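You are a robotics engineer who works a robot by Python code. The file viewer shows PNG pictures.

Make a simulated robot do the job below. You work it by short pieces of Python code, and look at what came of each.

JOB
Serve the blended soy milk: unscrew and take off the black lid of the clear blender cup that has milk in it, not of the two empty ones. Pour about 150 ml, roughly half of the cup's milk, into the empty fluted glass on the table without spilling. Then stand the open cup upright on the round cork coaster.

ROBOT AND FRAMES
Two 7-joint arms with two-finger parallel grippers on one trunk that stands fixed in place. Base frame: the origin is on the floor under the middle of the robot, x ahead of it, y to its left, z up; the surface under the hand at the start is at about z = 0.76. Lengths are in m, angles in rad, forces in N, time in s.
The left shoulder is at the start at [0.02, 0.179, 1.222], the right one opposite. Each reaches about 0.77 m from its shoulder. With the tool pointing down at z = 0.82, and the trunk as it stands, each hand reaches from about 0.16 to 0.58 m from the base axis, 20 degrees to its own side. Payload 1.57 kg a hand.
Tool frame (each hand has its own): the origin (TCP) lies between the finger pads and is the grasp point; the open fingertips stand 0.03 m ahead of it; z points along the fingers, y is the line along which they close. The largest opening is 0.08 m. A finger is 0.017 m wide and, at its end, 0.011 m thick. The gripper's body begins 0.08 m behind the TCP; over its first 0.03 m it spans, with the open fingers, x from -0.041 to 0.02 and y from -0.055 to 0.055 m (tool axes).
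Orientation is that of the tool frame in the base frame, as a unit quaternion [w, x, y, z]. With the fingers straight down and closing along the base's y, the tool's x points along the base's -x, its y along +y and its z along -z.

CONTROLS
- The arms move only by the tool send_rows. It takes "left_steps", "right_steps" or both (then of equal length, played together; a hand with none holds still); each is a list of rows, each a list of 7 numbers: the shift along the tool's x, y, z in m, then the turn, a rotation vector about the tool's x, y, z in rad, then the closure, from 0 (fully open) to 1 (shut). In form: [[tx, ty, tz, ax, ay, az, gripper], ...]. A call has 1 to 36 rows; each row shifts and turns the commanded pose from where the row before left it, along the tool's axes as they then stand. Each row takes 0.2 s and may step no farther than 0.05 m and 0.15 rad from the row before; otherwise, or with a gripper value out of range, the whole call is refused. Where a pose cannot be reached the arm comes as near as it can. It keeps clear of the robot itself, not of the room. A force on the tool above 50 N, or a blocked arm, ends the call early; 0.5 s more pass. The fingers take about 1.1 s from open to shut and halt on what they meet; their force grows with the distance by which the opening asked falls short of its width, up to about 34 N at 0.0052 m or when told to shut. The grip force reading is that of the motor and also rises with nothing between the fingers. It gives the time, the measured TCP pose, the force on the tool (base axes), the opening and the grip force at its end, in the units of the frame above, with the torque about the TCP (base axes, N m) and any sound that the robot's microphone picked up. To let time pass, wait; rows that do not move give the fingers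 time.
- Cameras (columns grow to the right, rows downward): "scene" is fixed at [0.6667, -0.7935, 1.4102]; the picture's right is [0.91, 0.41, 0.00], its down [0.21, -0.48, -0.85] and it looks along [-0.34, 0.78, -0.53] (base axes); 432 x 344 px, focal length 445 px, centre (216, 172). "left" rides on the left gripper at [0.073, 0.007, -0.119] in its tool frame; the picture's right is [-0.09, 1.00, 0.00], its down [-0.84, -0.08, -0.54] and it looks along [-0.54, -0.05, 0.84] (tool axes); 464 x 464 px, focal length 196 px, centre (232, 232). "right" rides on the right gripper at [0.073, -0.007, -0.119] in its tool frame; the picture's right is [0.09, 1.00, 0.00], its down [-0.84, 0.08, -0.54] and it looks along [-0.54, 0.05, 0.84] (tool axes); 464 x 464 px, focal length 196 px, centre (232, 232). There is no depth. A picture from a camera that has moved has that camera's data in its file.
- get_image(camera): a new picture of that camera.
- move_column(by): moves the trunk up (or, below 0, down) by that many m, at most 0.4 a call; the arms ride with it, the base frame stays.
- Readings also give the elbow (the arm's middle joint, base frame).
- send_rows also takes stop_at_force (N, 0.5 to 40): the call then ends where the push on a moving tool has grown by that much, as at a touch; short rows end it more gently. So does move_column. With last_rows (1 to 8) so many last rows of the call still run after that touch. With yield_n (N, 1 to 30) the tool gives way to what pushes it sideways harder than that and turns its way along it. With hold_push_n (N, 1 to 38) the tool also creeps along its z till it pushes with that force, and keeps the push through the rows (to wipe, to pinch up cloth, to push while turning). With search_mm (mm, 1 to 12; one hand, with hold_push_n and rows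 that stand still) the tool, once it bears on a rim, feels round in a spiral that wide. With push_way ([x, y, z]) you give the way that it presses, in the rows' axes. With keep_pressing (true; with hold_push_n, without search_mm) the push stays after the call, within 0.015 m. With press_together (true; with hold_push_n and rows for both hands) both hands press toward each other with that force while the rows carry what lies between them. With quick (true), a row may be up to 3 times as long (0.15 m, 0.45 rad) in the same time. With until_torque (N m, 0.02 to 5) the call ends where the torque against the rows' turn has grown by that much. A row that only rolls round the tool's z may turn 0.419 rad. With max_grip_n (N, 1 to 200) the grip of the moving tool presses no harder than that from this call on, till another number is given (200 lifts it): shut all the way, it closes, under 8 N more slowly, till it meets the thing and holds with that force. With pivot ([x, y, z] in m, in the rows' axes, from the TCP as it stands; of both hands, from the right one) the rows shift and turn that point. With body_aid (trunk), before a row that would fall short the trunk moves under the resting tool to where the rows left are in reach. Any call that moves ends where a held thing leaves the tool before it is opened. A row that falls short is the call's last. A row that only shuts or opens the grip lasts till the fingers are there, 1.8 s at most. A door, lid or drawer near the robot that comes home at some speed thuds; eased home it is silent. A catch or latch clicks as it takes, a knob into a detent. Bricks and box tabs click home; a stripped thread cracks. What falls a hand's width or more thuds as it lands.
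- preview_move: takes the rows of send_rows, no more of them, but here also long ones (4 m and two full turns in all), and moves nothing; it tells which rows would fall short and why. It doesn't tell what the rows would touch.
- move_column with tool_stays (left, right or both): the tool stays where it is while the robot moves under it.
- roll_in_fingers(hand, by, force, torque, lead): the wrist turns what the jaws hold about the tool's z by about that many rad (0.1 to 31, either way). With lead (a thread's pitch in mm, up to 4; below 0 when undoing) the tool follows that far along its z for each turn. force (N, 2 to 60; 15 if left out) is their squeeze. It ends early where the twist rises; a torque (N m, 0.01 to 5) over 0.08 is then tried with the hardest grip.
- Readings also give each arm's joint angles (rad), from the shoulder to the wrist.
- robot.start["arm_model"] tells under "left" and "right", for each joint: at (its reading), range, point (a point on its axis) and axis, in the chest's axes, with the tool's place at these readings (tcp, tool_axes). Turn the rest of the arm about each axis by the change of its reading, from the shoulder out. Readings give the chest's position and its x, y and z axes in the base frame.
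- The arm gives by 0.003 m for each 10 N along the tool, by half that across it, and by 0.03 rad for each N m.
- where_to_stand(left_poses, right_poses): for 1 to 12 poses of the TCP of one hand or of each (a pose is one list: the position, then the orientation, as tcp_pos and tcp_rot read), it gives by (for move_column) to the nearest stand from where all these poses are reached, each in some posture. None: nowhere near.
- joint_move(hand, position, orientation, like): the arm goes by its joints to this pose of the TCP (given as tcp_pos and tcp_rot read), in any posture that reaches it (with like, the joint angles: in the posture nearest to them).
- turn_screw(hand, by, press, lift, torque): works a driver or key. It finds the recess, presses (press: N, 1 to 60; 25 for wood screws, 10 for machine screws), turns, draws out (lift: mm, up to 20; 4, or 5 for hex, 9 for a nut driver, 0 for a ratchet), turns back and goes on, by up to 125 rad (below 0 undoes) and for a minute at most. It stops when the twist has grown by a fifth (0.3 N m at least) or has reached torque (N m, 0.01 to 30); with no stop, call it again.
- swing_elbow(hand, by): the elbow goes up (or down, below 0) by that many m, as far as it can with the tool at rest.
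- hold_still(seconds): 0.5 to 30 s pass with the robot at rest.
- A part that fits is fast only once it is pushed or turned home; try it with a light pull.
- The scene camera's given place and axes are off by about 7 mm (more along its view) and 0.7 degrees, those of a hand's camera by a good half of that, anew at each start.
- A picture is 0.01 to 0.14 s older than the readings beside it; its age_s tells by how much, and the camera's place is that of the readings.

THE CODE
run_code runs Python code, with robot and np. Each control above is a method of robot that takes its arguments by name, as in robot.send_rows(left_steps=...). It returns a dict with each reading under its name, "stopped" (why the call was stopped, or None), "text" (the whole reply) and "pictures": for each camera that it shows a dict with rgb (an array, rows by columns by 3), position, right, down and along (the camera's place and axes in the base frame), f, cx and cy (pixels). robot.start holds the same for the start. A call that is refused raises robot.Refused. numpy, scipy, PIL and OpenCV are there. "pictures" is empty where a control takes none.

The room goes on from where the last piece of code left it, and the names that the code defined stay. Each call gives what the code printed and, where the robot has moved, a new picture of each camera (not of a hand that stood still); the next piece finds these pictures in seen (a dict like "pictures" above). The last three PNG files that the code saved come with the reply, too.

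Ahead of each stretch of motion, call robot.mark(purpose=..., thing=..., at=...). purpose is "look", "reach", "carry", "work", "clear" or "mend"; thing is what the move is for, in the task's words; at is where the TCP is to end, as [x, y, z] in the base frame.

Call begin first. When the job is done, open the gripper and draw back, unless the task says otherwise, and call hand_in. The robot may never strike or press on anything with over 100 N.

Request:
begin()

```text
The code runs in /workdir/runs/start0.
clock: 0.0
left_tcp_pos: [0.4814, 0.1377, 1.1682]
left_tcp_rot: [0.0, -0.001, 1.0, 0.0]
left_wrist_force: [0.2, 0.3, 0.4]
left_wrist_torque: [0.03, 0.04, -0.02]
left_width: 0.0799
left_finger_force: 0.0
left_joint angles: [1.695, 0.476, -1.201, 1.241, 1.539, -2.011, 0.78]
left_elbow: [0.2889, 0.2885, 1.2671]
right_tcp_pos: [0.3846, -0.2567, 1.1815]
right_tcp_rot: [0.0, 0.002, 1.0, 0.0]
right_wrist_force: [-0.4, 0.4, -0.1]
right_wrist_torque: [0.0, -0.01, -0.01]
right_width: 0.0801
right_finger_force: 0.1
right_joint angles: [1.806, 0.988, -1.3, 1.712, -1.358, 2.011, -2.351]
right_elbow: [0.1961, -0.4049, 1.2706]
trunk travel left (down, up): [-0.275, 0.295]
chest position: [-0.0008, -0.0006, 1.2221]
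chest axes: [[1.0, -0.0002, 0.0], [0.0002, 1.0, 0.0], [0.0, 0.0, 1.0]]
at 0 s; pictures: scene, right, left
```

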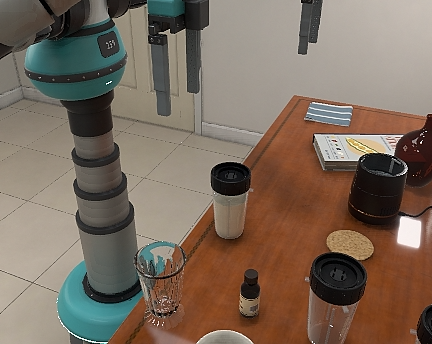

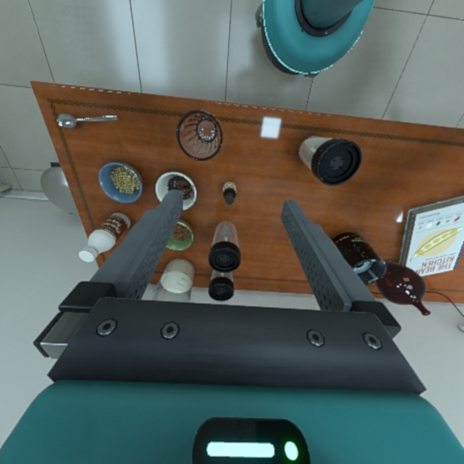

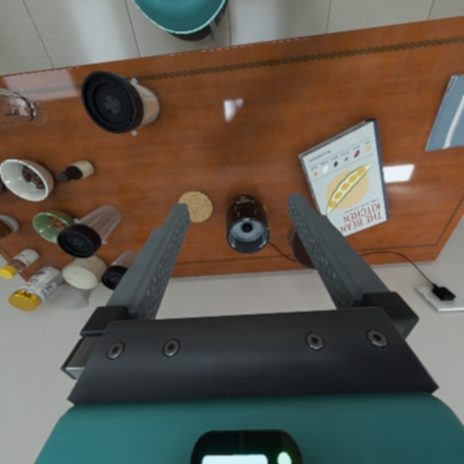

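```python
import numpy as np, cv2, json
from PIL import Image
S=robot.start
print(S.keys())
P0=S['pictures']
for k,p in P0.items():
    print(k,{a:(np.round(b,4).tolist() if a!='rgb' else b.shape) for a,b in p.items() if not isinstance(b,str)})
print(json.dumps(S['arm_model'],default=lambda o:o.tolist()))
def up(img,name,box=None,s=3):
    im=Image.fromarray(img)
    if box: im=im.crop(box)
    im=im.resize((int(im.width*s),int(im.height*s)),Image.LANCZOS); im.save(name)
up(P0['scene']['rgb'],'scene0.png')
up(P0['right']['rgb'],'right0.png',(0,50,464,330),3)
up(P0['left']['rgb'],'left0.png',(0,30,464,330),3)
```

```text
dict_keys(['stopped', 'text', 'clock', 'left_tcp_pos', 'left_tcp_rot', 'left_wrist_force', 'left_wrist_torque', 'left_width', 'left_finger_force', 'left_joint angles', 'left_elbow', 'right_tcp_pos', 'right_tcp_rot', 'right_wrist_force', 'right_wrist_torque', 'right_width', 'right_finger_force', 'right_joint angles', 'right_elbow', 'trunk travel left (down, up)', 'chest position', 'chest axes', 'pictures', 'arm_model'])
scene {'position': [0.6667, -0.7935, 1.4102], 'right': [0.9143, 0.4051, 0.0], 'down': [0.2142, -0.4834, -0.8488], 'along': [-0.3439, 0.776, -0.5287], 'f': 444.7, 'cx': 216.0, 'cy': 172.0, 'age_s': 0.029, 'rgb': (344, 432, 3)}
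right {'position': [0.3112, -0.2621, 1.301], 'right': [-0.0928, 0.9956, 0.0005], 'down': [0.8369, 0.0777, 0.5418], 'along': [0.5394, 0.0506, -0.8406], 'f': 195.8, 'cx': 232.0, 'cy': 232.0, 'age_s': 0.044, 'rgb': (464, 464, 3)}
left {'position': [0.4087, 0.1458, 1.2891], 'right': [0.0914, 0.9959, -0.0007], 'down': [0.8369, -0.0764, 0.542], 'along': [0.5397, -0.0501, -0.8404], 'f': 195.8, 'cx': 232.0, 'cy': 232.0, 'age_s': 0.049, 'rgb': (464, 464, 3)}
{"left": {"at": [1.69454, 0.4756, -1.20044, 1.24145, 1.53851, -2.0101, 0.78069], "range": [[-1.15192, 2.96706], [-0.40143, 2.56563], [-2.56563, 2.56563], [0.03491, 2.51327], [-2.86234, 2.86234], [-2.00713, 2.00713], [-3.00197, 3.00197]], "point": [[0.02, 0.1132, 0.0], [0.02, 0.1792, 0.0], [0.0971, 0.2192, 0.0096], [0.2876, 0.2891, 0.0436], [0.3632, 0.2542, 0.0793], [0.4809, 0.138, 0.1571], [0.4809, 0.138, 0.1021]], "axis": [[0.0, -1.0, 0.0], [-0.1234, 0.0, 0.9924], [-0.8822, -0.4579, -0.1097], [0.2795, -0.3218, -0.9046], [-0.6439, 0.6361, -0.4252], [-0.7029, -0.7113, 0.0002], [0.0002, 0.0001, 1.0]], "slides": [false, false, false, false, false, false, false], "tcp": [0.4808, 0.138, -0.0529], "tool_axes": [[-1.0, -0.0013, 0.0002], [-0.0013, 1.0, -0.0001], [-0.0002, -0.0001, -1.0]]}, "right": {"at": [1.80642, 0.98821, -1.30027, 1.71199, -1.35856, 2.00992, -2.35131], "range": [[-1.15192, 2.96706], [-0.40143, 2.56563], [-2.56563, 2.56563], [0.03491, 2.51327], [-2.86234, 2.86234], [-2.00713, 2.00713], [-3.00197, 3.00197]], "point": [[0.02, -0.1132, 0.0], [0.02, -0.1792, 0.0], [0.0667, -0.2522, 0.0112], [0.1962, -0.4074, 0.0501], [0.2689, -0.3734, 0.0921], [0.3854, -0.256, 0.1698], [0.3854, -0.256, 0.1148]], "axis": [[0.0, -1.0, 0.0], [0.2335, 0.0, -0.9724], [0.5349, -0.8351, 0.1285], [-0.4421, -0.1471, 0.8848], [0.6375, 0.6424, 0.4253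], [-0.7099, 0.7043, 0.0004], [-0.0002, 0.0003, -1.0]], "slides": [false, false, false, false, false, false, false], "tcp": [0.3853, -0.2559, -0.0402], "tool_axes": [[-1.0, 0.0008, 0.0002], [0.0008, 1.0, 0.0003], [-0.0002, 0.0003, -1.0]]}}
at 0 s; pictures: scene0.png, right0.png, left0.png
```

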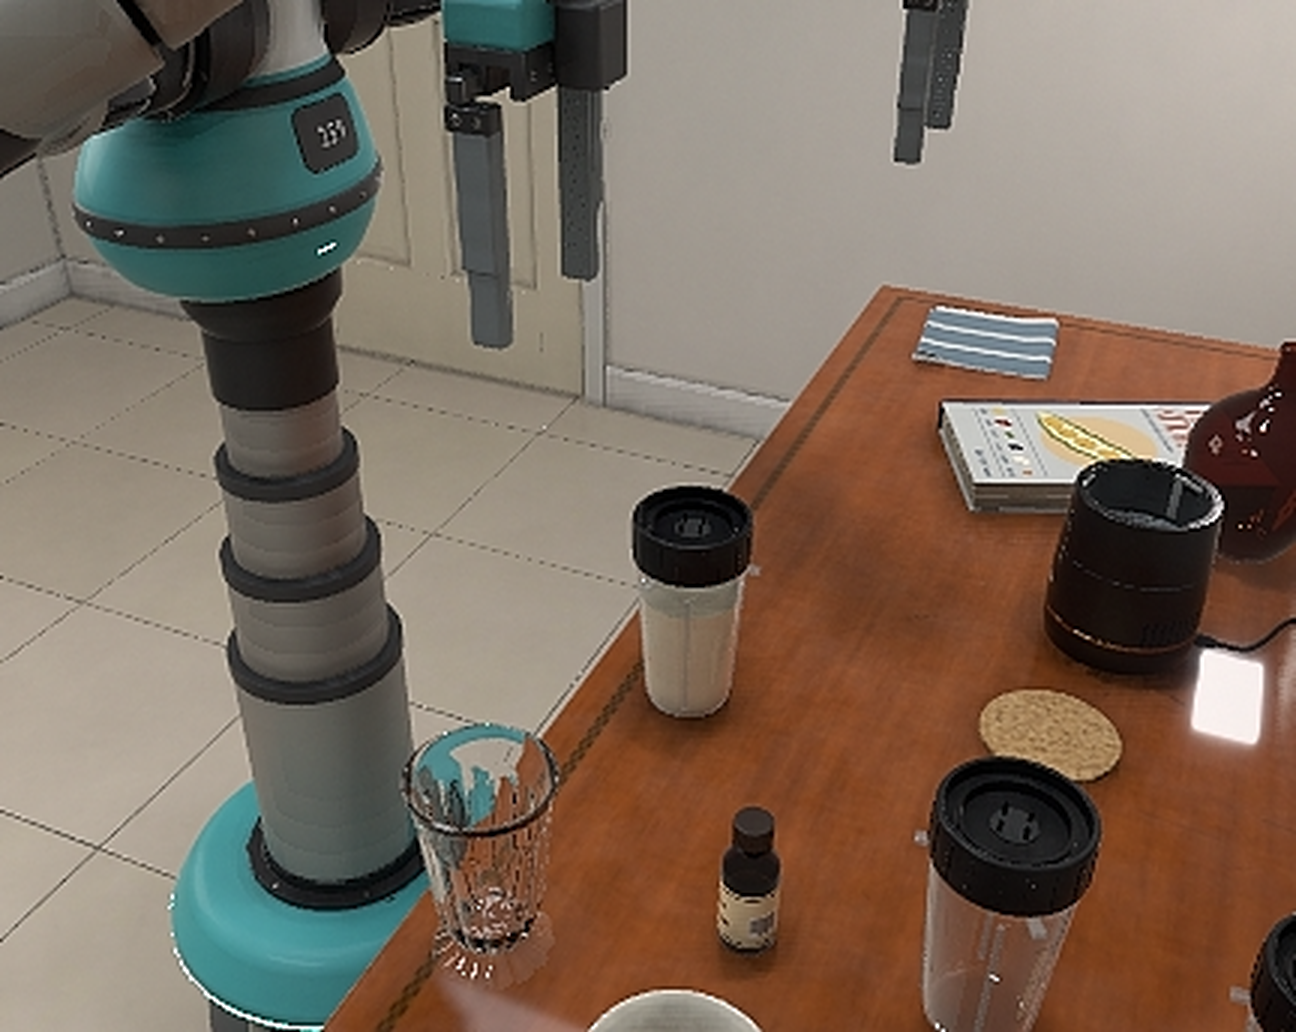

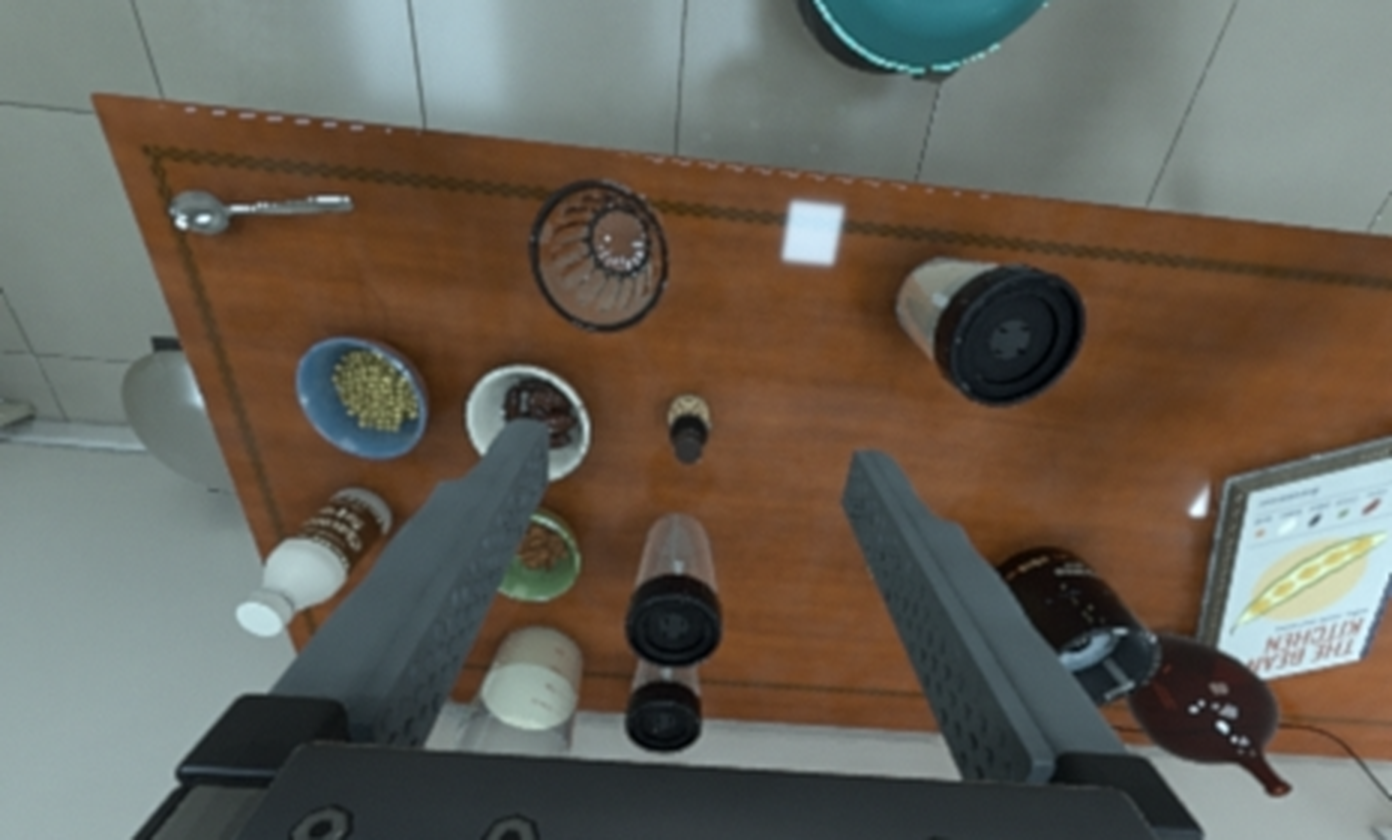

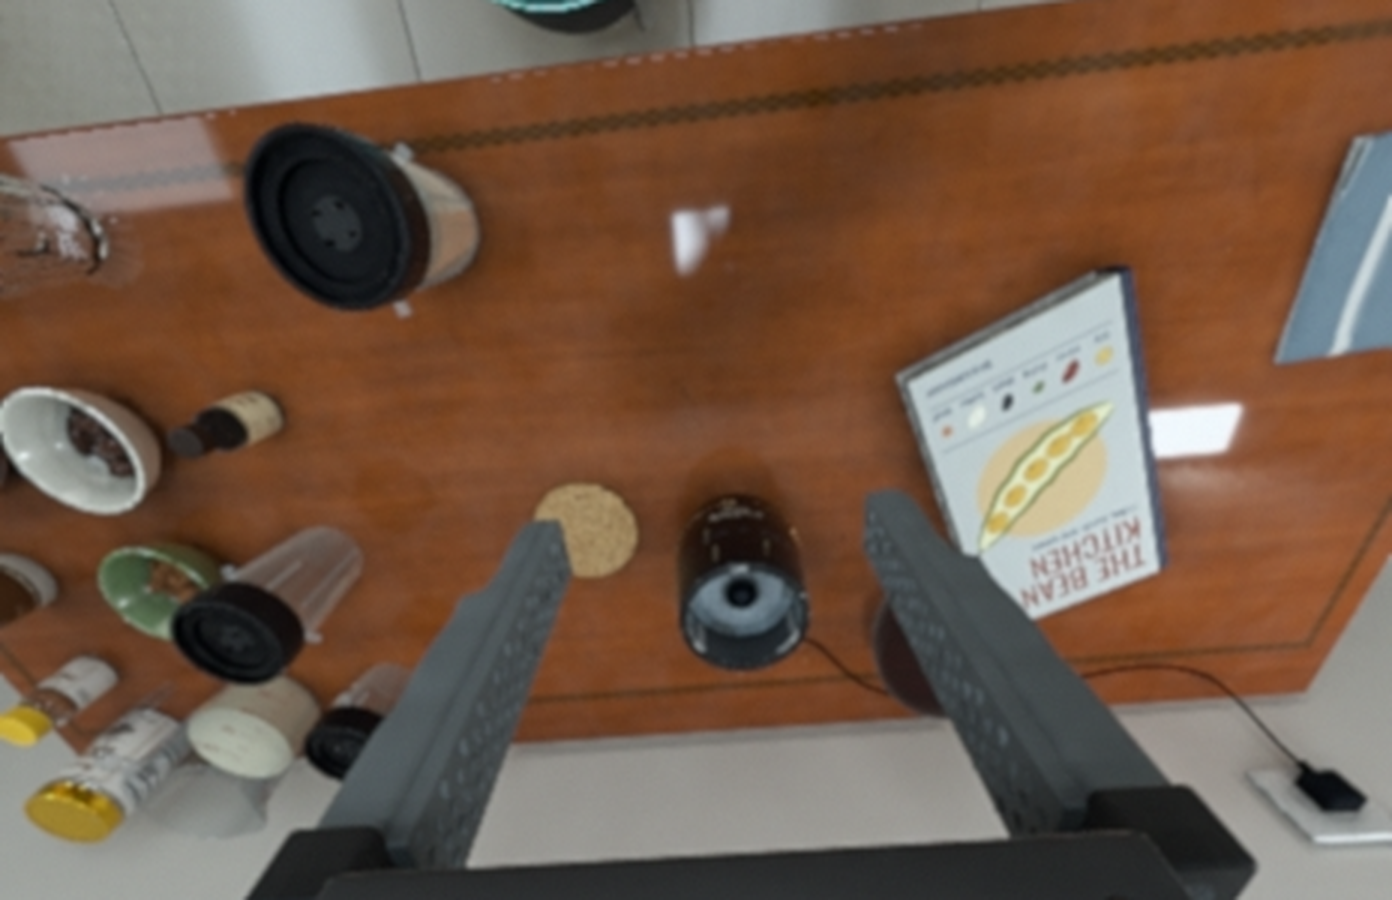

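```python
from PIL import ImageDraw
def zoom(img,name,box,s=10,pts=None,lines=None,gamma=1.0,step=10):
    a=img
    if gamma!=1.0: a=(255*(a/255.)**gamma).astype(np.uint8)
    im=Image.fromarray(a).crop(box); im=im.resize((im.width*s,im.height*s),Image.BICUBIC)
    d=ImageDraw.Draw(im)
    for x in range((box[0]//step+1)*step,box[2],step):
        X=(x-box[0])*s; d.line([X,0,X,8],fill=(255,255,0)); d.text((X+2,8),str(x),fill=(255,255,0))
    for y in range((box[1]//step+1)*step,box[3],step):
        Y=(y-box[1])*s; d.line([0,Y,8,Y],fill=(255,255,0)); d.text((10,Y-4),str(y),fill=(255,255,0))
    if lines:
        for L,c in lines:
            for q in L:
                X=(q[0]-box[0])*s;Y=(q[1]-box[1])*s; d.ellipse([X-1,Y-1,X+1,Y+1],fill=c)
    if name: im.save(name)
    return im
def ray(p,u,v):
    d=np.array(p['along'])+np.array(p['right'])*(u-p['cx'])/p['f']+np.array(p['down'])*(v-p['cy'])/p['f']
    return np.array(p['position'],float),d/np.linalg.norm(d)
def onz(p,u,v,z):
    o,d=ray(p,u,v); return o+d*(z-o[2])/d[2]
def proj(p,X):
    X=np.atleast_2d(X)-np.array(p['position'])
    z=X@np.array(p['along'])
    return np.stack([p['cx']+p['f']*(X@np.array(p['right']))/z,p['cy']+p['f']*(X@np.array(p['down']))/z],1)
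def tri(obs):
    A=np.zeros((3,3));b=np.zeros(3)
    for p,u,v in obs:
        o,d=ray(p,u,v);M=np.eye(3)-np.outer(d,d);A+=M;b+=M@o
    X=np.linalg.solve(A,b)
    return X,[np.round(proj(p,X)[0]-[u,v],1).tolist() for p,u,v in obs]
zoom(P0['scene']['rgb'],'a.png',(195,150,275,250),10,gamma=.7)
zoom(P0['right']['rgb'],'b.png',(285,120,375,200),10,gamma=.7)
zoom(P0['left']['rgb'],'c.png',(75,60,175,145),10,gamma=.7)
```

```text
at 0 s; pictures: a.png, b.png, c.png
```

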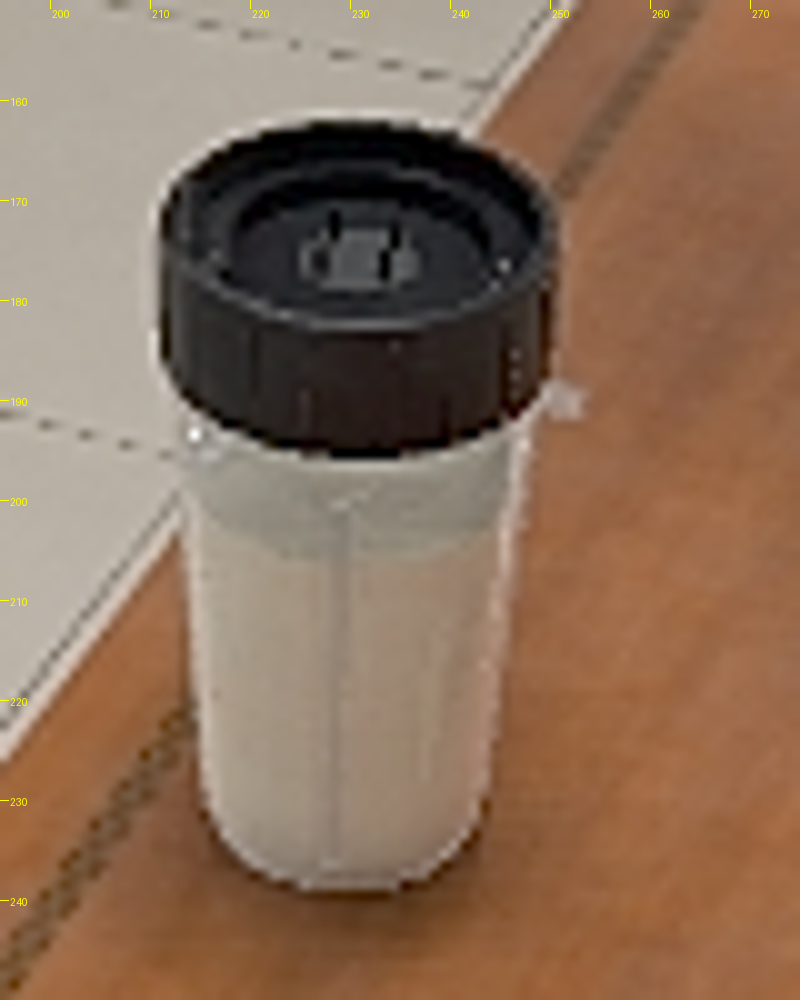

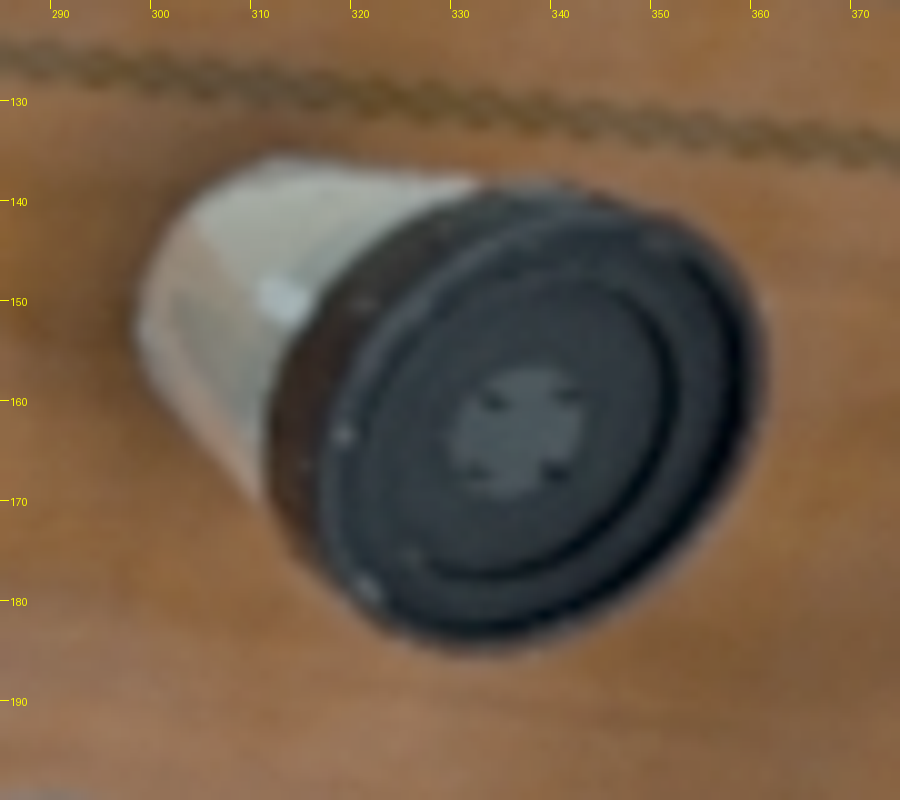

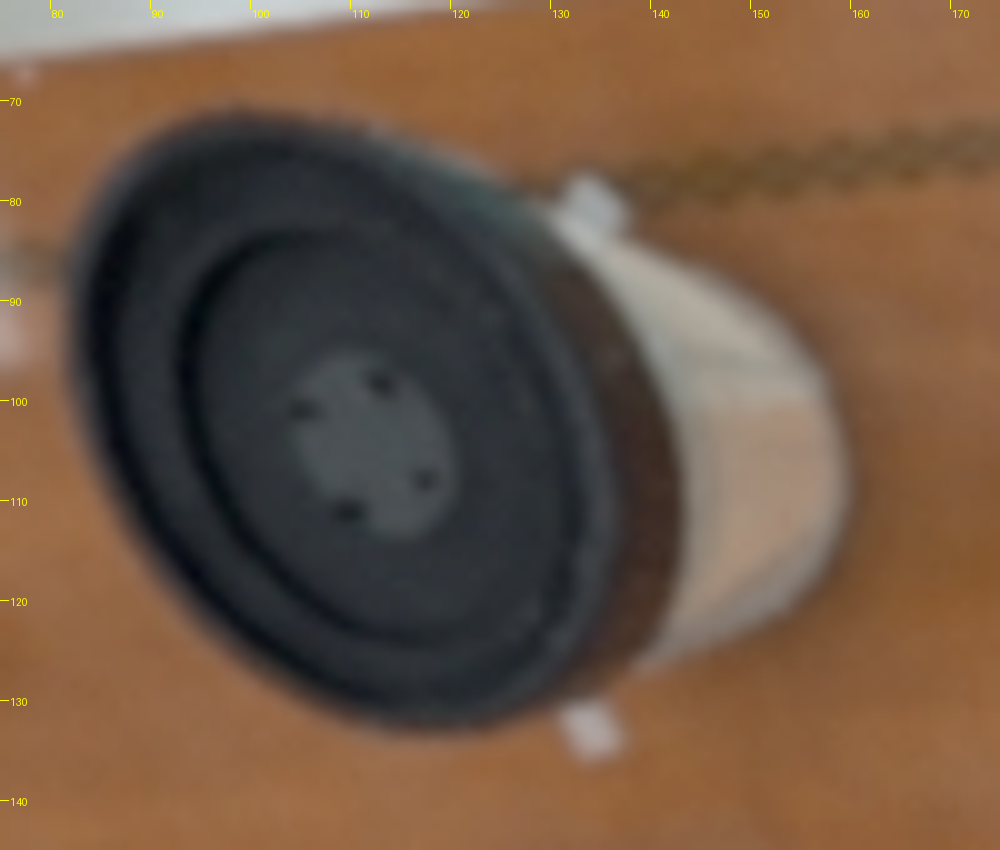

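```python
sc,rc,lc=P0['scene'],P0['right'],P0['left']
print('lid hub',tri([(sc,231,175.6),(rc,336.7,163.2),(lc,112.3,104.5)]))
print('lid hub rl',tri([(rc,336.7,163.2),(lc,112.3,104.5)]))
print('tab1',tri([(sc,251.3,190),(lc,134,133)]))
print('tab2',tri([(sc,214.6,193.5),(rc,313.2,149.8)]))
print('bottle cap',tri([(sc,251.3,275),(rc,229.3,200.3),(lc,60.5,177.3)]))
print('book corner',tri([(sc,323.6,161),(rc,408.7,210),(lc,299,155)]))
zoom(sc['rgb'],'a.png',(120,230,210,335),9,gamma=.8)
zoom(rc['rgb'],'b.png',(165,95,245,175),10,gamma=.8)
im1=zoom(sc['rgb'],None,(315,220,385,270),10,gamma=.8);im2=zoom(lc['rgb'],None,(165,180,225,230),10,gamma=.8)
im=Image.new('RGB',(1300,500));im.paste(im1,(0,0));im.paste(im2,(700,0));im.save('c.png')
```

```text
lid hub (array([ 0.38301636, -0.05193484,  0.90710273]), [[4.4, 0.1], [-0.6, -1.7], [-3.2, -4.3]])
lid hub rl (array([ 0.38764155, -0.04944382,  0.90603378]), [[-0.5, 0.7], [-0.2, -1.1]])
tab1 (array([ 0.42661239, -0.04536813,  0.87716519]), [[4.0, 0.5], [-3.0, -4.8]])
tab2 (array([ 0.363453  , -0.10134453,  0.89059591]), [[2.9, -1.4], [-1.6, -3.1]])
bottle cap (array([ 0.50350788, -0.25284904,  0.85214821]), [[5.0, -0.7], [-0.9, -1.5], [-1.8, -2.0]])
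book corner (array([0.51825278, 0.2914841 , 0.78460481]), [[2.8, 1.8], [4.7, 0.3], [-3.0, -2.4]])
at 0 s; pictures: a.png, b.png, c.png
```

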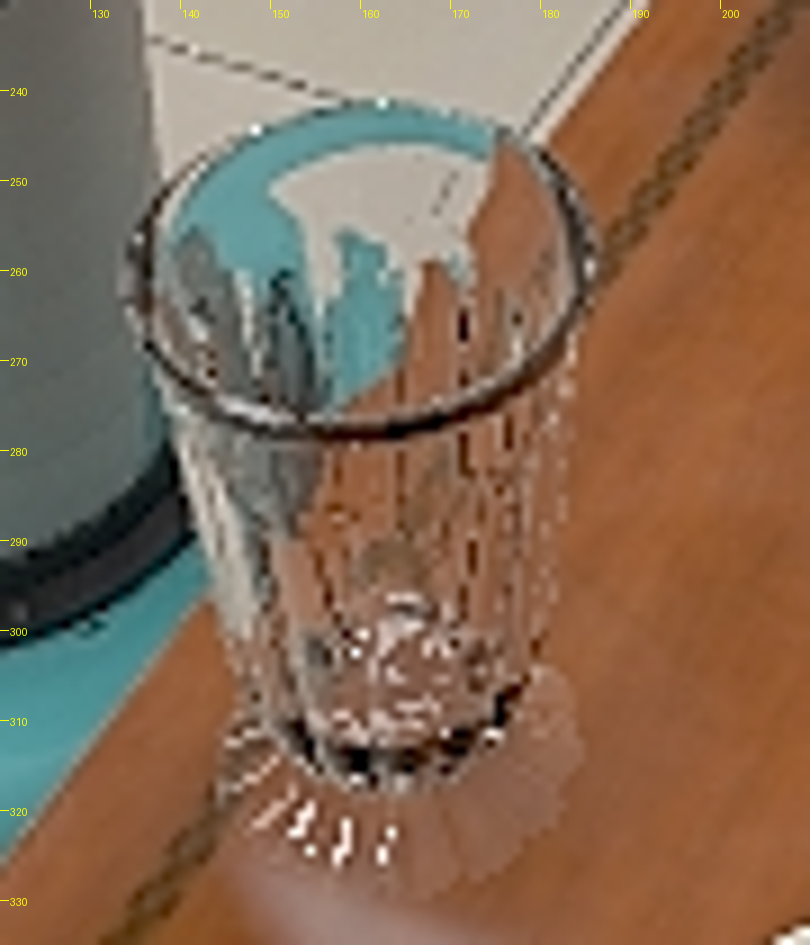

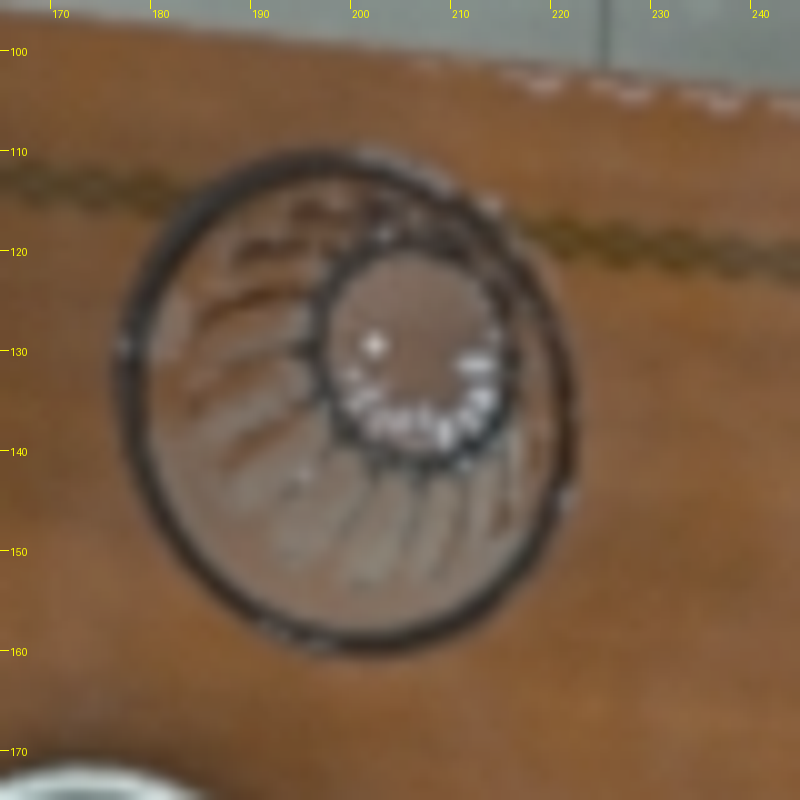

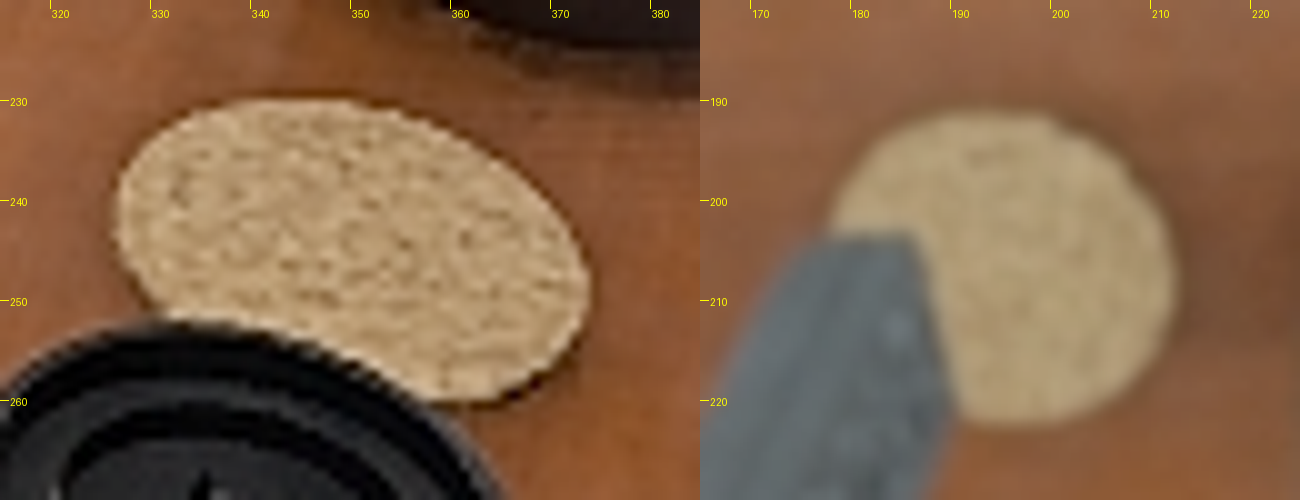

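```python
from scipy.spatial.transform import Rotation as Rot
def q2R(q): return Rot.from_quat([q[1],q[2],q[3],q[0]]).as_matrix()
def R2q(R):
    q=Rot.from_matrix(R).as_quat(); return [float(q[3]),float(q[0]),float(q[1]),float(q[2])]
def tips(st,h):
    R=q2R(st[h+'_tcp_rot']);p=np.array(st[h+'_tcp_pos']);w=st[h+'_width']/2
    return np.array([p+R@np.array([x,s*(w+t),0.03]) for s in(-1,1) for t in (0,0.011) for x in(-.0085,.0085)])
def mosaic(ims,name):
    W=sum(i.width for i in ims);H=max(i.height for i in ims);im=Image.new('RGB',(W,H));x=0
    for i in ims: im.paste(i,(x,0));x+=i.width
    im.save(name)
mosaic([zoom(sc['rgb'],None,(145,70,210,125),10,gamma=.8,lines=[(proj(sc,tips(S,'right')),(255,0,0))]),zoom(sc['rgb'],None,(285,20,335,70),10,gamma=.8,lines=[(proj(sc,tips(S,'left')),(255,0,0))])],'a.png')
mosaic([zoom(rc['rgb'],None,(155,180,195,220),9,gamma=.7,lines=[(proj(rc,tips(S,'right')),(255,0,0))]),zoom(rc['rgb'],None,(272,190,312,230),9,gamma=.7,lines=[(proj(rc,tips(S,'right')),(255,0,0))]),
zoom(lc['rgb'],None,(160,190,200,230),9,gamma=.7,lines=[(proj(lc,tips(S,'left')),(255,0,0))]),zoom(lc['rgb'],None,(278,180,318,220),9,gamma=.7,lines=[(proj(lc,tips(S,'left')),(255,0,0))])],'b.png')
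mosaic([zoom(sc['rgb'],None,(290,90,400,180),6,gamma=.8),zoom(lc['rgb'],None,(285,65,464,245),4,gamma=.8)],'c.png')
```

```text
at 0 s; pictures: a.png, b.png, c.png
```

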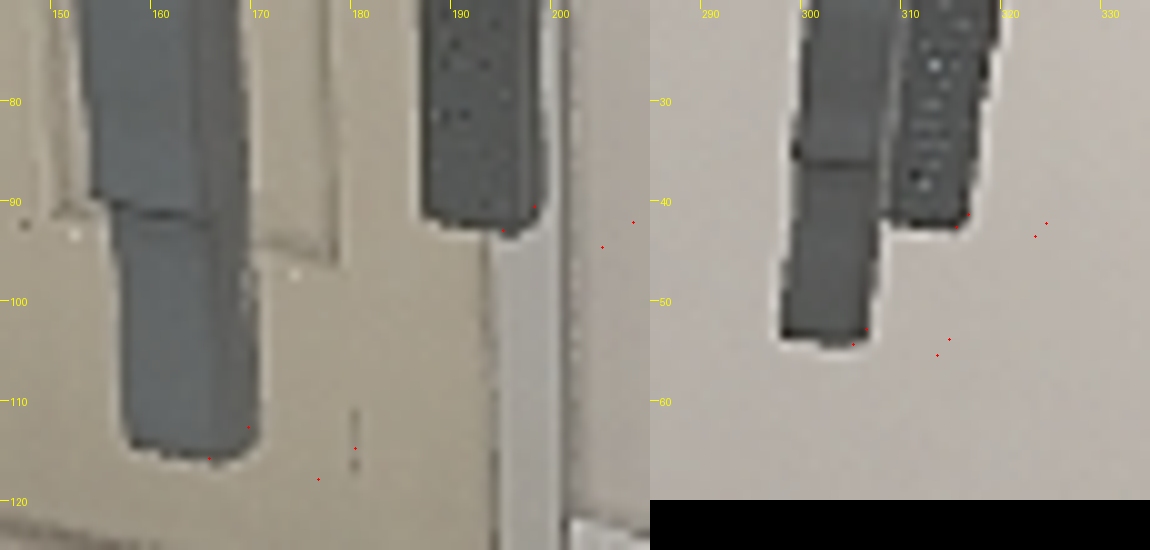

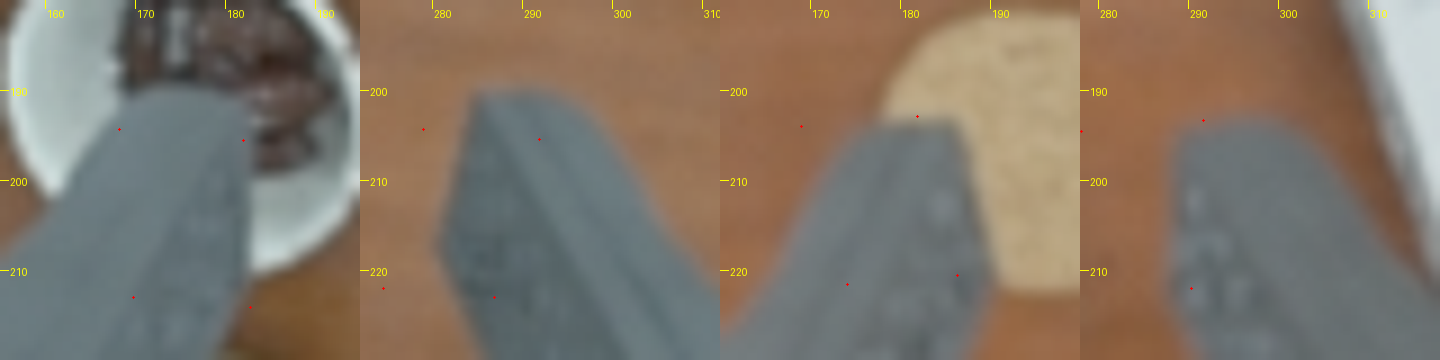

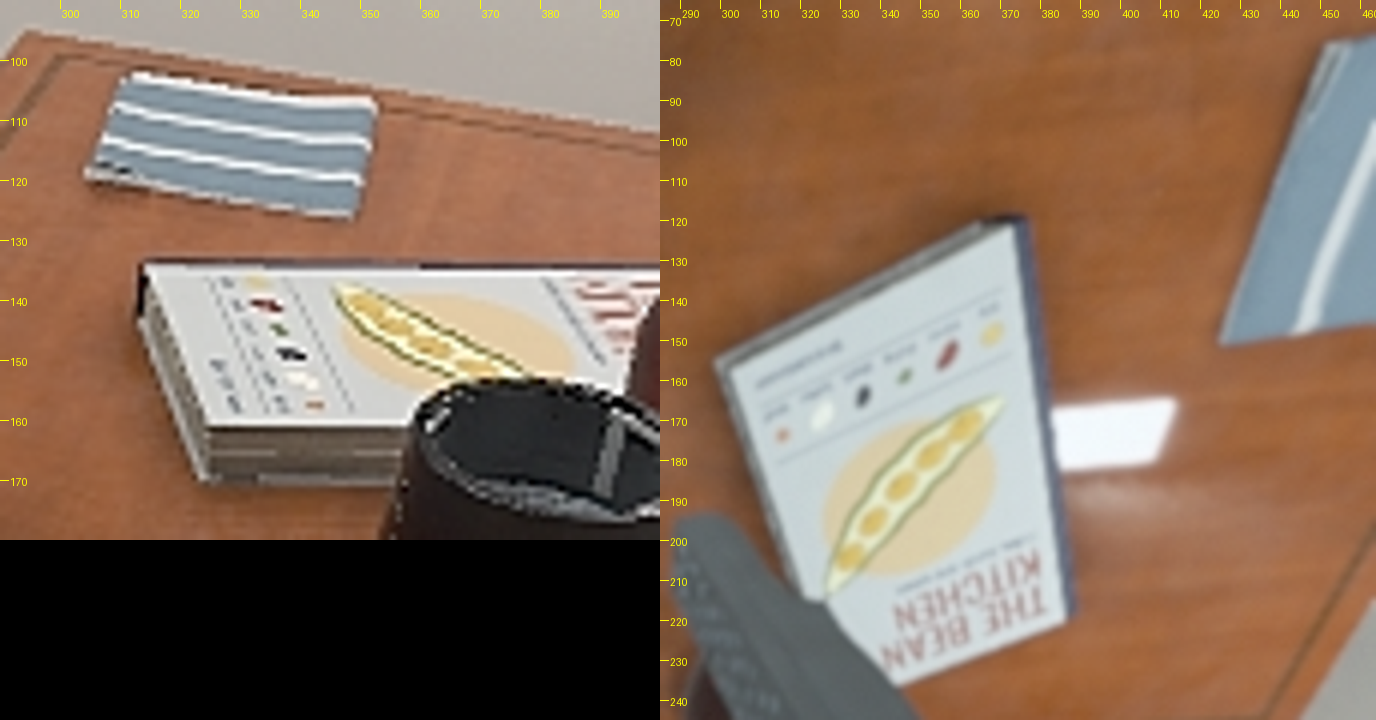

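```python
from scipy.optimize import least_squares
def adj(p,x):
    # x: shift in camera axes (3), rotation in camera axes (3)
    B=np.array([p['right'],p['down'],p['along']],float).T
    B2=B@Rot.from_rotvec(x[3:6]).as_matrix()
    q=dict(p);q['position']=np.array(p['position'])+B@x[:3];q['right'],q['down'],q['along']=B2.T
    return q
raw={'scene':sc,'right':rc,'left':lc}
pts={
'hub':dict(scene=(231,175.6),right=(336.7,163.2),left=(112.3,104.5)),
'tab1':dict(scene=(251.3,190),left=(134,133)),
'tab2':dict(scene=(214.6,193.5),right=(313.2,149.8)),
'bcap':dict(scene=(251.3,275),right=(229.3,200.3),left=(60.5,177.3)),
'o':dict(scene=(342.3,157.4),left=(315.7,173.6),right=(420,227.7)),
'k':dict(scene=(338.3,148.9),left=(335.8,163.8),right=(438.3,223.7)),
'r':dict(scene=(334.2,140.7),left=(357,153.4),right=(457.3,218.7)),
't1':dict(scene=(348.7,126),left=(425,151.2)),
't2':dict(scene=(304,119.5),left=(451.5,75.5)),
'hub2':dict(scene=(338.3,274),right=(224.7,258.3),left=(77.3,242.3)),
'coaster':dict(scene=(350.2,244.6),left=(195,207)),
}
tr,tl=tips(S,'right'),tips(S,'left')
known=[('scene',tr[:4].mean(0),(164.2,113.7),.7),('scene',tr[4:].mean(0),(193.2,91.2),.7),('scene',tl[:4].mean(0),(302.5,53.4),.7),('scene',tl[4:].mean(0),(312.6,41.8),.7)]
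for h,t,off in(('right',tr,(2.8,-4.4)),('left',tl,(7.3,-.2))):
    c=t.mean(0);known.append((h,c,proj(raw[h],c)[0]+off,1.0))
names=list(pts)
X0=np.array([tri([(raw[c],*uv) for c,uv in pts[n].items()])[0] for n in names])
def res(x):
    C={c:adj(raw[c],x[6*i:6*i+6]) for i,c in enumerate(raw)}
    r=[]
    for i,c in enumerate(raw):
        k=1 if c=='scene' else .55
        r+=list(x[6*i:6*i+3]/(np.array([.005,.005,.008])*k))+list(x[6*i+3:6*i+6]/(np.radians(.55)*k))
    for j,n in enumerate(names):
        for c,uv in pts[n].items(): r+=list((proj(C[c],x[18+3*j:21+3*j])[0]-uv)/.7)
    for c,X,uv,s in known: r+=list((proj(C[c],X)[0]-uv)/s)
    return np.array(r)
o=least_squares(res,np.r_[np.zeros(18),X0.ravel()],x_scale=.01,loss='soft_l1')
CAL={c:o.x[6*i:6*i+6] for i,c in enumerate(raw)}
print({c:np.round(v,4) for c,v in CAL.items()},o.cost)
C0={c:adj(raw[c],CAL[c]) for c in raw}
for n in names: print(n,tri([(C0[c],*uv) for c,uv in pts[n].items()]))
print(np.round(res(o.x)[-12:],1))
def circ(c,r,n=120):
    t=np.linspace(0,2*np.pi,n,endpoint=False);return np.c_[c[0]+r*np.cos(t),c[1]+r*np.sin(t),np.full(n,c[2])]
def fitcirc(obs,x0,fix={}):
    free=[i for i in range(4) if i not in fix]
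    def full(y):
        x=np.zeros(4);x[free]=y
        for i,v in fix.items():x[i]=v
        return x
    def f(y):
        x=full(y);r=[]
        for p,L in obs:
            Q=proj(p,circ(x[:3],x[3],720))
            for uv in L:
                d=np.linalg.norm(Q-uv,axis=1);i=d.argmin();t=Q[(i+1)%720]-Q[i-1];t/=np.linalg.norm(t);e=np.array(uv)-Q[i];r.append(t[0]*e[1]-t[1]*e[0])
        return r
    s=least_squares(f,np.array(x0)[free],x_scale=.01,diff_step=1e-4);return np.round(full(s.x),4),np.round(np.std(s.fun),2)
print('lid top',fitcirc([(C0['scene'],[(230,162),(220,164),(213,169),(210.8,175),(242,164),(249,169.5),(251,175),(230,183),(218,180.3),(244,180)]),
 (C0['right'],[(361.7,156),(358,146),(350,141.3),(356,172),(345,182),(333,185.6),(323,183),(317,170),(322,155),(333,145)]),
 (C0['left'],[(81.5,93),(86,79),(99,70.6),(86,112),(98,126),(117,133.6),(137,110),(130,90),(117,76)])],[.385,-.05,.915,.038]))
print('lid bottom',fitcirc([(C0['scene'],[(231,196),(220,194),(213,189),(243,193.2),(249,189)]),(C0['right'],[(311.7,163),(315,153),(322,145),(332,139)]),(C0['left'],[(143.7,112),(142,100),(136,89),(141.5,123)])],[.385,-.05,.885,.038]))
print('glass rim',fitcirc([(C0['scene'],[(162,241),(148,244.5),(138,253),(134,262),(139,272),(148,277.5),(160,279),(172,276),(182,269),(186.3,258),(182,248),(173,243)]),
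 (C0['right'],[(197,109.7),(185,114),(178,123),(176,134),(180,148),(190,158),(202,161),(214,156.5),(221,147),(223,136),(219,122),(210,113)])],[.36,-.32,.88,.04]))
print('glass base',fitcirc([(C0['scene'],[(163,318.5),(154,316),(148.5,310),(172,316),(178,309)]),(C0['right'],[(195,130),(206,142.5),(217,131),(206,118),(198,138.5),(198,121.5)])],[.36,-.32,.77,.025]))
print('coaster',fitcirc([(C0['scene'],[(326.3,241),(332,232.7),(345,229.7),(360,233),(370,240),(374,249),(370,257),(362,260.3),(330,250)]),(C0['left'],[(178,202),(183,194),(194,190.8),(205,194),(212.7,207),(209,217),(197,222.8)])],[.6,0,.77,.05]))
print('cup base',fitcirc([(C0['scene'],[(229,239.3),(220,237),(215.3,231),(238,237),(243.7,230.5)]),(C0['right'],[(298.5,152),(303,142),(312,135.6),(302,160)]),(C0['left'],[(160,108),(157,96),(155,120),(150,89)])],[.385,-.05,.77,.03]))
```

```text
{'scene': array([ 0.0035,  0.0014,  0.0045,  0.0002,  0.0139, -0.0005]), 'right': array([-0.0021,  0.0033,  0.0022,  0.0008, -0.0016, -0.0014]), 'left': array([-0.0056, -0.0004,  0.0029, -0.0021, -0.001 ,  0.0003])} 5.458086648863333
hub (array([ 0.39029662, -0.05310212,  0.90833713]), [[-0.3, 0.0], [-0.1, 0.4], [0.1, -0.2]])
tab1 (array([ 0.43545144, -0.04641809,  0.88022387]), [[0.2, 0.0], [-0.2, -0.3]])
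tab2 (array([ 0.37295943, -0.09757342,  0.88624586]), [[0.0, -0.0], [-0.1, -0.0]])
bcap (array([ 0.50933657, -0.25367636,  0.85386746]), [[-0.0, -0.3], [-0.3, -0.3], [0.3, 0.3]])
o (array([0.57333275, 0.3368072 , 0.78959453]), [[0.1, -0.0], [-0.1, -0.1], [0.0, -0.0]])
k (array([0.55415157, 0.38298457, 0.78922235]), [[0.1, -0.1], [-0.1, 0.1], [0.0, -0.2]])
r (array([0.53368204, 0.42917675, 0.78871039]), [[0.0, 0.0], [-0.1, -0.1], [0.1, 0.0]])
t1 (array([0.5516627 , 0.61767184, 0.75722537]), [[0.1, -0.1], [-0.0, -0.2]])
t2 (array([0.40075354, 0.6102344 , 0.75467496]), [[-0.4, 0.0], [0.0, 0.6]])
hub2 (array([ 0.64842022, -0.25222451,  0.90957452]), [[-0.1, 0.1], [0.0, -0.1], [-0.1, 0.2]])
coaster (array([0.65028882, 0.00755287, 0.76204614]), [[-0.0, 0.0], [0.0, 0.0]])
[-0.   0.2  0.1  0.   0.  -0.   0.   0.1  0.   0.3 -0.4 -0.1]
lid top (array([ 0.3905, -0.0528,  0.9167,  0.0414]), np.float64(0.49))
lid bottom (array([ 0.3905, -0.0528,  0.8856,  0.041 ]), np.float64(0.32))
glass rim (array([ 0.3705, -0.3201,  0.894 ,  0.0438]), np.float64(0.53))
glass base (array([ 0.3705, -0.321 ,  0.781 ,  0.0263]), np.float64(0.27))
coaster (array([0.6502, 0.0082, 0.7618, 0.0508]), np.float64(0.29))
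cup base (array([ 0.3905, -0.0528,  0.7632,  0.0324]), np.float64(0.31))
at 0 s; pictures: none, as the robot has not moved
```

```python
from scipy.ndimage import map_coordinates
def avgimg(cam,n=6):
    ps=[robot.get_image(camera=cam)['pictures'][cam] for _ in range(n)]
    p=dict(ps[0]);p['f32']=np.mean([q['rgb'].astype(float) for q in ps],0);p['rgb']=p['f32'].round().astype(np.uint8);return p
A0={c:adj(avgimg(c),CAL[c]) for c in raw}
np.set_printoptions(linewidth=200,suppress=True,precision=4)
g=A0['scene']['f32'].mean(2)
for v in (174,176,178,180,182,184): print(v,g[v,206:216].round(),g[v,246:256].round())
zoom(A0['scene']['rgb'],'a.png',(300,245,380,344),11,gamma=.55)
mosaic([zoom(A0['left']['rgb'],None,(75,60,150,145),9,gamma=.5),zoom(A0['right']['rgb'],None,(295,125,370,195),9,gamma=.5)],'b.png')
```

```text
174 [146. 146. 147. 156. 124.  43.  25.  27.  14.  18.] [15. 14. 16. 31. 37. 99. 82. 82. 77. 73.]
176 [146. 146. 146. 156. 124.  36.  40.  52.  31.  38.] [ 7. 27. 30. 42. 54. 79. 86. 77. 76. 78.]
178 [146. 146. 148. 157. 129.  25.  42.  27.  22.  42.] [34. 33. 20. 50. 34. 87. 86. 78. 75. 74.]
180 [148. 148. 147. 160. 130.  24.  44.  31.  23.  21.] [21. 25. 33.  5. 53. 89. 76. 75. 79. 76.]
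182 [148. 148. 147. 156. 127.   8.  46.  32.  21.  22.] [22. 25. 34. 10. 57. 89. 77. 74. 71. 76.]
184 [147. 147. 147. 148. 183.   4.  46.  32.  21.  21.] [19. 26. 33. 11. 52. 83. 77. 74. 75. 74.]
at 0 s; pictures: a.png, b.png
```

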